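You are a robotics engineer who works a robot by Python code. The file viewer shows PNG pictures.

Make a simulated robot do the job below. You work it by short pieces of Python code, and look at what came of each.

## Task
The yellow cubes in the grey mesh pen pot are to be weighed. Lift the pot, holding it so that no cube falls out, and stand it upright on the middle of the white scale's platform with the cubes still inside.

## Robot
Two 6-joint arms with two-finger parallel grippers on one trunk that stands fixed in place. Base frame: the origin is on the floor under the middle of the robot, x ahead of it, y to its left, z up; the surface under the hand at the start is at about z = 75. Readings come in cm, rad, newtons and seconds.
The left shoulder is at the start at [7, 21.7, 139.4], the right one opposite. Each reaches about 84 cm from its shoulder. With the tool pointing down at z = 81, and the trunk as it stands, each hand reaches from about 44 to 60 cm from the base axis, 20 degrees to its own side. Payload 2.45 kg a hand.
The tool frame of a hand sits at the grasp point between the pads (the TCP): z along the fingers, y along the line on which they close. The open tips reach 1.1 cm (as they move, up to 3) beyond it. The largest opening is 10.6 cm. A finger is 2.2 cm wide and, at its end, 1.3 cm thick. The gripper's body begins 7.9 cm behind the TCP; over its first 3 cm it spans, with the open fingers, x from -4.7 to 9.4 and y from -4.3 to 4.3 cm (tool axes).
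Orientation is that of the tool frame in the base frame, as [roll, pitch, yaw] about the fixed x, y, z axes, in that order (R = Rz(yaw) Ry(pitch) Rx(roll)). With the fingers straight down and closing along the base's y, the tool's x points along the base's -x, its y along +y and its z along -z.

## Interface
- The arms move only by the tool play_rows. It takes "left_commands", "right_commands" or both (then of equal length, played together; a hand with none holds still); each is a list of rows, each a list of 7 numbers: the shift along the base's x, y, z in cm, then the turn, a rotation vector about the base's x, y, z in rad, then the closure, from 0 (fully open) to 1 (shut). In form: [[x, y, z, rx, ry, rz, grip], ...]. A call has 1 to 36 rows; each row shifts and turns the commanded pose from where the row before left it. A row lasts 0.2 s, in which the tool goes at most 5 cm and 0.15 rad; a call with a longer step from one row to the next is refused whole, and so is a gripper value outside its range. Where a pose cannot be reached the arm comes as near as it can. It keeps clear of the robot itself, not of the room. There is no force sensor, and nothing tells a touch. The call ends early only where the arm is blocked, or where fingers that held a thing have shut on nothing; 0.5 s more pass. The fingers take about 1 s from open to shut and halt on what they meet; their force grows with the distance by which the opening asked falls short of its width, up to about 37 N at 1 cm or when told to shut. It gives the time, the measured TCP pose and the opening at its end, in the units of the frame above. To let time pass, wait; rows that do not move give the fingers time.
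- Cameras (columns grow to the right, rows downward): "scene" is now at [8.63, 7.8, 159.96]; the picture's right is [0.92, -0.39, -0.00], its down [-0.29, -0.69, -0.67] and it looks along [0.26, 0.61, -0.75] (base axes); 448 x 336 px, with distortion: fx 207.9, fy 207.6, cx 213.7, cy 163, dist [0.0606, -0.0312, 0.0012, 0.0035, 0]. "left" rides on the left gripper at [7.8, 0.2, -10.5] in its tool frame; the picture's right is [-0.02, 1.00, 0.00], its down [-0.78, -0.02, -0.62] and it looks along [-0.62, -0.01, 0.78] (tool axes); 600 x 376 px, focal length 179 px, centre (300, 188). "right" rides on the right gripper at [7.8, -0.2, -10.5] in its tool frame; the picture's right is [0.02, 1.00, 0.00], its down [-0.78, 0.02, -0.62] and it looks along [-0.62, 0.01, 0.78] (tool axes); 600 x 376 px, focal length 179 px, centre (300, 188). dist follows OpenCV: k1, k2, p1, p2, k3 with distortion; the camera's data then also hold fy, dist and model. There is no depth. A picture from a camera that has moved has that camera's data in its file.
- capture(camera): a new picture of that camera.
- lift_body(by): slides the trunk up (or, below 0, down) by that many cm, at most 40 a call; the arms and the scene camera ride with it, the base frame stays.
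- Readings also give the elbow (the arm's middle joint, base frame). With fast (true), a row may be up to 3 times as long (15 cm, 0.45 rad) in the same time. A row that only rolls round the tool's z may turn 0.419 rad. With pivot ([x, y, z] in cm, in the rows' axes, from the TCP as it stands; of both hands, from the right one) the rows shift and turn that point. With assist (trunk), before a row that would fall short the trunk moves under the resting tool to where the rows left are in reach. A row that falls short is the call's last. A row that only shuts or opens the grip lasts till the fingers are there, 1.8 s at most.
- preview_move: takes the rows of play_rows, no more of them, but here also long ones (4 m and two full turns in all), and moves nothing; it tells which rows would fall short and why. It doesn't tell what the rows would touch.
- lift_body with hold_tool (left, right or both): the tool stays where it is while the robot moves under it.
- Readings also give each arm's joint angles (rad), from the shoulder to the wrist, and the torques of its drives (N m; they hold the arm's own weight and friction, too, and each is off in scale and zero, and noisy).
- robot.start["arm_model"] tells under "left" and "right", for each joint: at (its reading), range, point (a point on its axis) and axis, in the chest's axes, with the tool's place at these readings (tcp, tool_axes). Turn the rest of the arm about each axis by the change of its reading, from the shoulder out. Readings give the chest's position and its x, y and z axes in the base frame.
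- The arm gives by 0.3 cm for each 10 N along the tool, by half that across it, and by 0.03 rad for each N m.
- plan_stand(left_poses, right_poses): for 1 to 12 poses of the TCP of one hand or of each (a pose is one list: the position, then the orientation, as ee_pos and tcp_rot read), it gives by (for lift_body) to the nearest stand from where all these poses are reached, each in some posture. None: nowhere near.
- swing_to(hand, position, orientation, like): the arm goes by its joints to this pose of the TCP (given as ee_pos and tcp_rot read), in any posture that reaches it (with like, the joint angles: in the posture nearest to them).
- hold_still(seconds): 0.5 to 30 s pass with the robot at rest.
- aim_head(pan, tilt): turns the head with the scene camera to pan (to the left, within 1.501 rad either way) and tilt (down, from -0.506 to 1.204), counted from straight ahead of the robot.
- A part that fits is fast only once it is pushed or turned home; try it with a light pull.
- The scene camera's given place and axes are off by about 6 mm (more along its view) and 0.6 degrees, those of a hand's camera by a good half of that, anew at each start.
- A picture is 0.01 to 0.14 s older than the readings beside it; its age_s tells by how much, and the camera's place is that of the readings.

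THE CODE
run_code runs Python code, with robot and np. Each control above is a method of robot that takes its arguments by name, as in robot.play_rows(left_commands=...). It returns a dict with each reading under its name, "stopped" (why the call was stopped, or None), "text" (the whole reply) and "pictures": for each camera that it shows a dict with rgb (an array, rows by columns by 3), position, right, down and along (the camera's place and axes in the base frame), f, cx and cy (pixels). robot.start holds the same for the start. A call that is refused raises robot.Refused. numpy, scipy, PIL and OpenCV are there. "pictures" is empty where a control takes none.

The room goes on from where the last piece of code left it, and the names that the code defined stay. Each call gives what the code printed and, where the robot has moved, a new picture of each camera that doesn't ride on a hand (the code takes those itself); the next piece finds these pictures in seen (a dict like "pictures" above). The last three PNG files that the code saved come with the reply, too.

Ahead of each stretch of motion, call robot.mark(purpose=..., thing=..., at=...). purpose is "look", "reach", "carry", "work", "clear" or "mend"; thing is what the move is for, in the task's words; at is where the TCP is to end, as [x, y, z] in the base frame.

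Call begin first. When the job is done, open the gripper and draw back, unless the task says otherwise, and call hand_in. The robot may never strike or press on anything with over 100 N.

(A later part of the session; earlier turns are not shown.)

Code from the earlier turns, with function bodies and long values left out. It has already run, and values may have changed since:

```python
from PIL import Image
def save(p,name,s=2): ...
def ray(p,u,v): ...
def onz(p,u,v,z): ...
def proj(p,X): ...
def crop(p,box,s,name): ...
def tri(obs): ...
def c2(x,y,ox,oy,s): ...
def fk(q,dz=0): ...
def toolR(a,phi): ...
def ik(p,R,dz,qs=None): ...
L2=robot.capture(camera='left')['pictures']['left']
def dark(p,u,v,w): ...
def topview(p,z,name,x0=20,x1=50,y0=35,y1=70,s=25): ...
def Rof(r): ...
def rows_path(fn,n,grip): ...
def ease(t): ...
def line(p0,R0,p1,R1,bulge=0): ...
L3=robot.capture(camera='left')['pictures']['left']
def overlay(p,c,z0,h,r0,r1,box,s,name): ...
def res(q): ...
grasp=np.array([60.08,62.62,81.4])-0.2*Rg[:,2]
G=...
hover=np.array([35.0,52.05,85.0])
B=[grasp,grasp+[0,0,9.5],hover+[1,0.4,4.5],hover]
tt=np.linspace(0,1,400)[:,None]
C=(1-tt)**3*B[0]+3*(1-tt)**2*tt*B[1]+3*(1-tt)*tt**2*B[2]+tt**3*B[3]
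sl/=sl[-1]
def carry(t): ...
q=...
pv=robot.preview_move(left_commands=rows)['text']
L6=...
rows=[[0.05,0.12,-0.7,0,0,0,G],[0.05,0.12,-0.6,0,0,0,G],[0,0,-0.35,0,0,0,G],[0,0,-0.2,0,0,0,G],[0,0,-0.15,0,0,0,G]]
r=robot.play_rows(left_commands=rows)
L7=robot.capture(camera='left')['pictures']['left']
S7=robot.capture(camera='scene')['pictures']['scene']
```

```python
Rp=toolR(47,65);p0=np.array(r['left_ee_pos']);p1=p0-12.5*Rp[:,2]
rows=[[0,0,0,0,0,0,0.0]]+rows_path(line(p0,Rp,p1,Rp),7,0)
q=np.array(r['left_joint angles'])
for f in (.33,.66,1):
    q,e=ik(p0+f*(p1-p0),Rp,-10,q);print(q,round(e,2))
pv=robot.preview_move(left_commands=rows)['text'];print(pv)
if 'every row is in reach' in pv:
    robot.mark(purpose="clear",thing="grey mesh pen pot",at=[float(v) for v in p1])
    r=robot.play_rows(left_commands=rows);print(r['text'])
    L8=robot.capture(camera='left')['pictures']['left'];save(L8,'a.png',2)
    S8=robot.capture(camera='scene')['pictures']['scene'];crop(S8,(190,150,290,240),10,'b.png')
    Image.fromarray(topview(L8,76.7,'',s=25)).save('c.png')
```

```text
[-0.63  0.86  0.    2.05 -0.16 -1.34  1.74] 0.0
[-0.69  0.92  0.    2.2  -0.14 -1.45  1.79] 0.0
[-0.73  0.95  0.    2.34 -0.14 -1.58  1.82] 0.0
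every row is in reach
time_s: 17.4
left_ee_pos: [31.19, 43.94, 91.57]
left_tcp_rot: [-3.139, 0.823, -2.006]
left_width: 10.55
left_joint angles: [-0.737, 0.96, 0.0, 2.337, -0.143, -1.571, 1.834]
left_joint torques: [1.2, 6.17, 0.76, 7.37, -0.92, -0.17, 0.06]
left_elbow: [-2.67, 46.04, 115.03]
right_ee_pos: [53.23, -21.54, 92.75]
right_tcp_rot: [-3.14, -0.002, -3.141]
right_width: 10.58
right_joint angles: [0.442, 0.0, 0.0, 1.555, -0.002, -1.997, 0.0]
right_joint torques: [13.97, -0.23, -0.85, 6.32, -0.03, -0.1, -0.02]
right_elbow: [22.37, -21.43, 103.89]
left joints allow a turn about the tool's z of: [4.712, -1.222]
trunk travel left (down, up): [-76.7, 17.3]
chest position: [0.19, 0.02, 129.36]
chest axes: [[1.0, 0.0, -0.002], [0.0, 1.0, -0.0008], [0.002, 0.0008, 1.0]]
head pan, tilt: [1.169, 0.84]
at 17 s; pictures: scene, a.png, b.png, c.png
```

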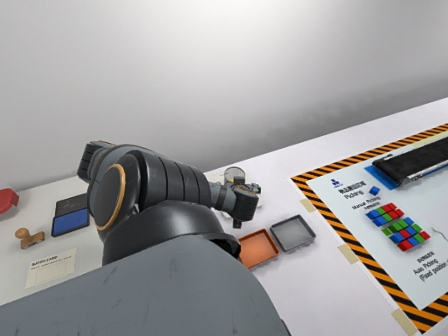

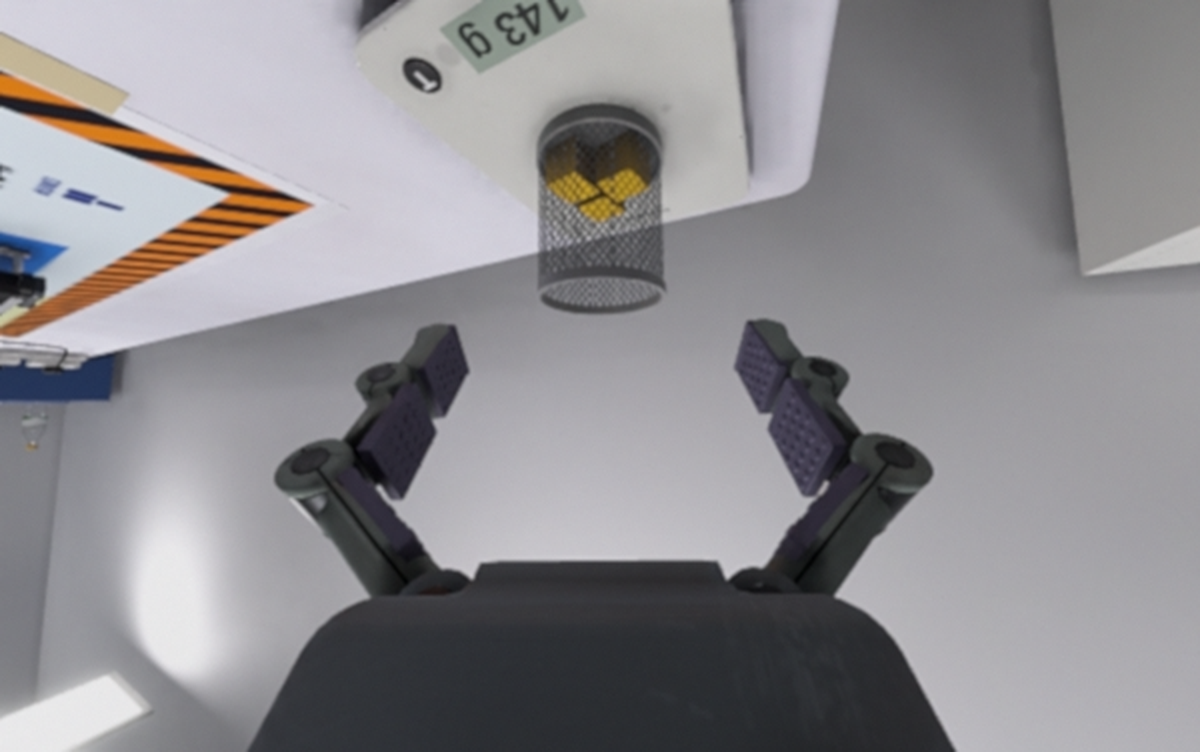

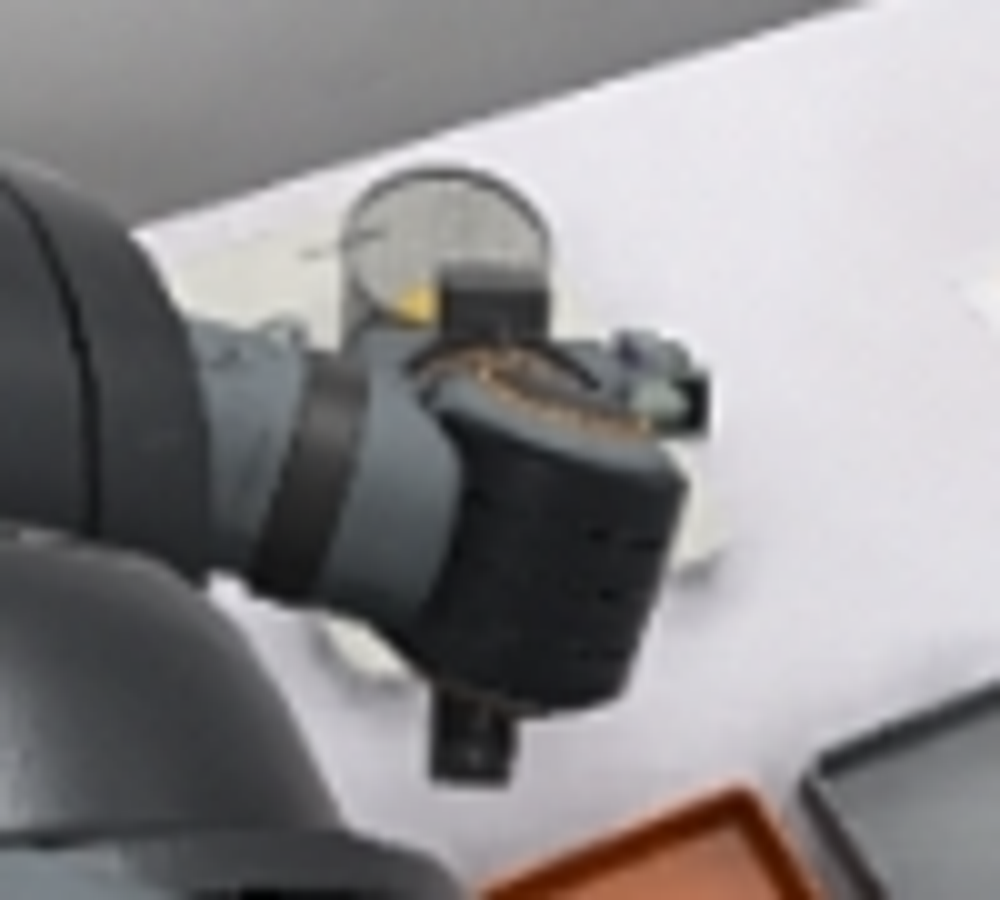

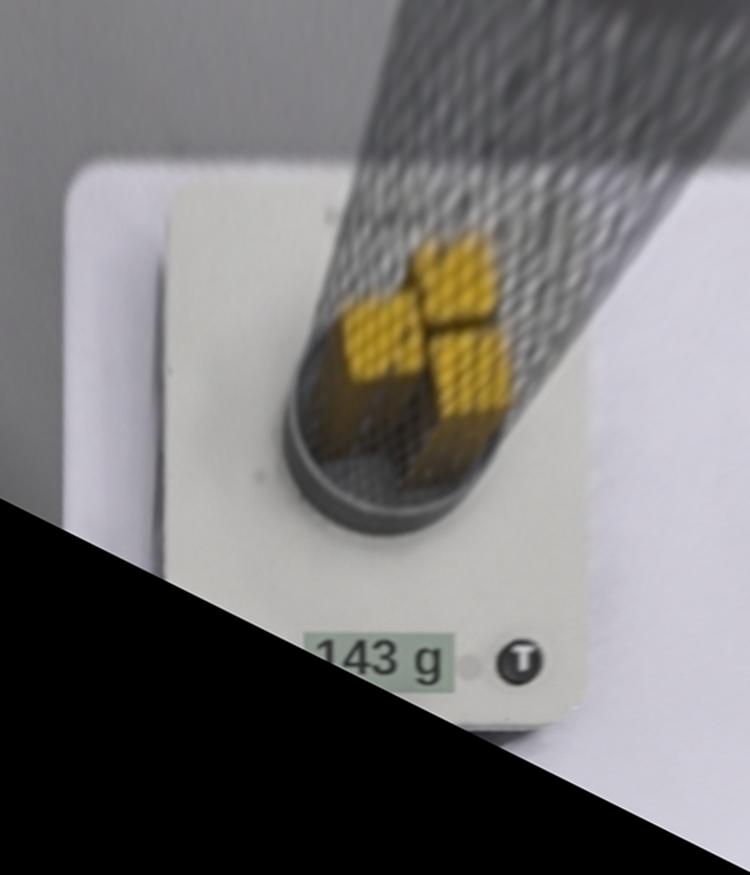

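Request:
hand_in()

```text
Handed in.
```

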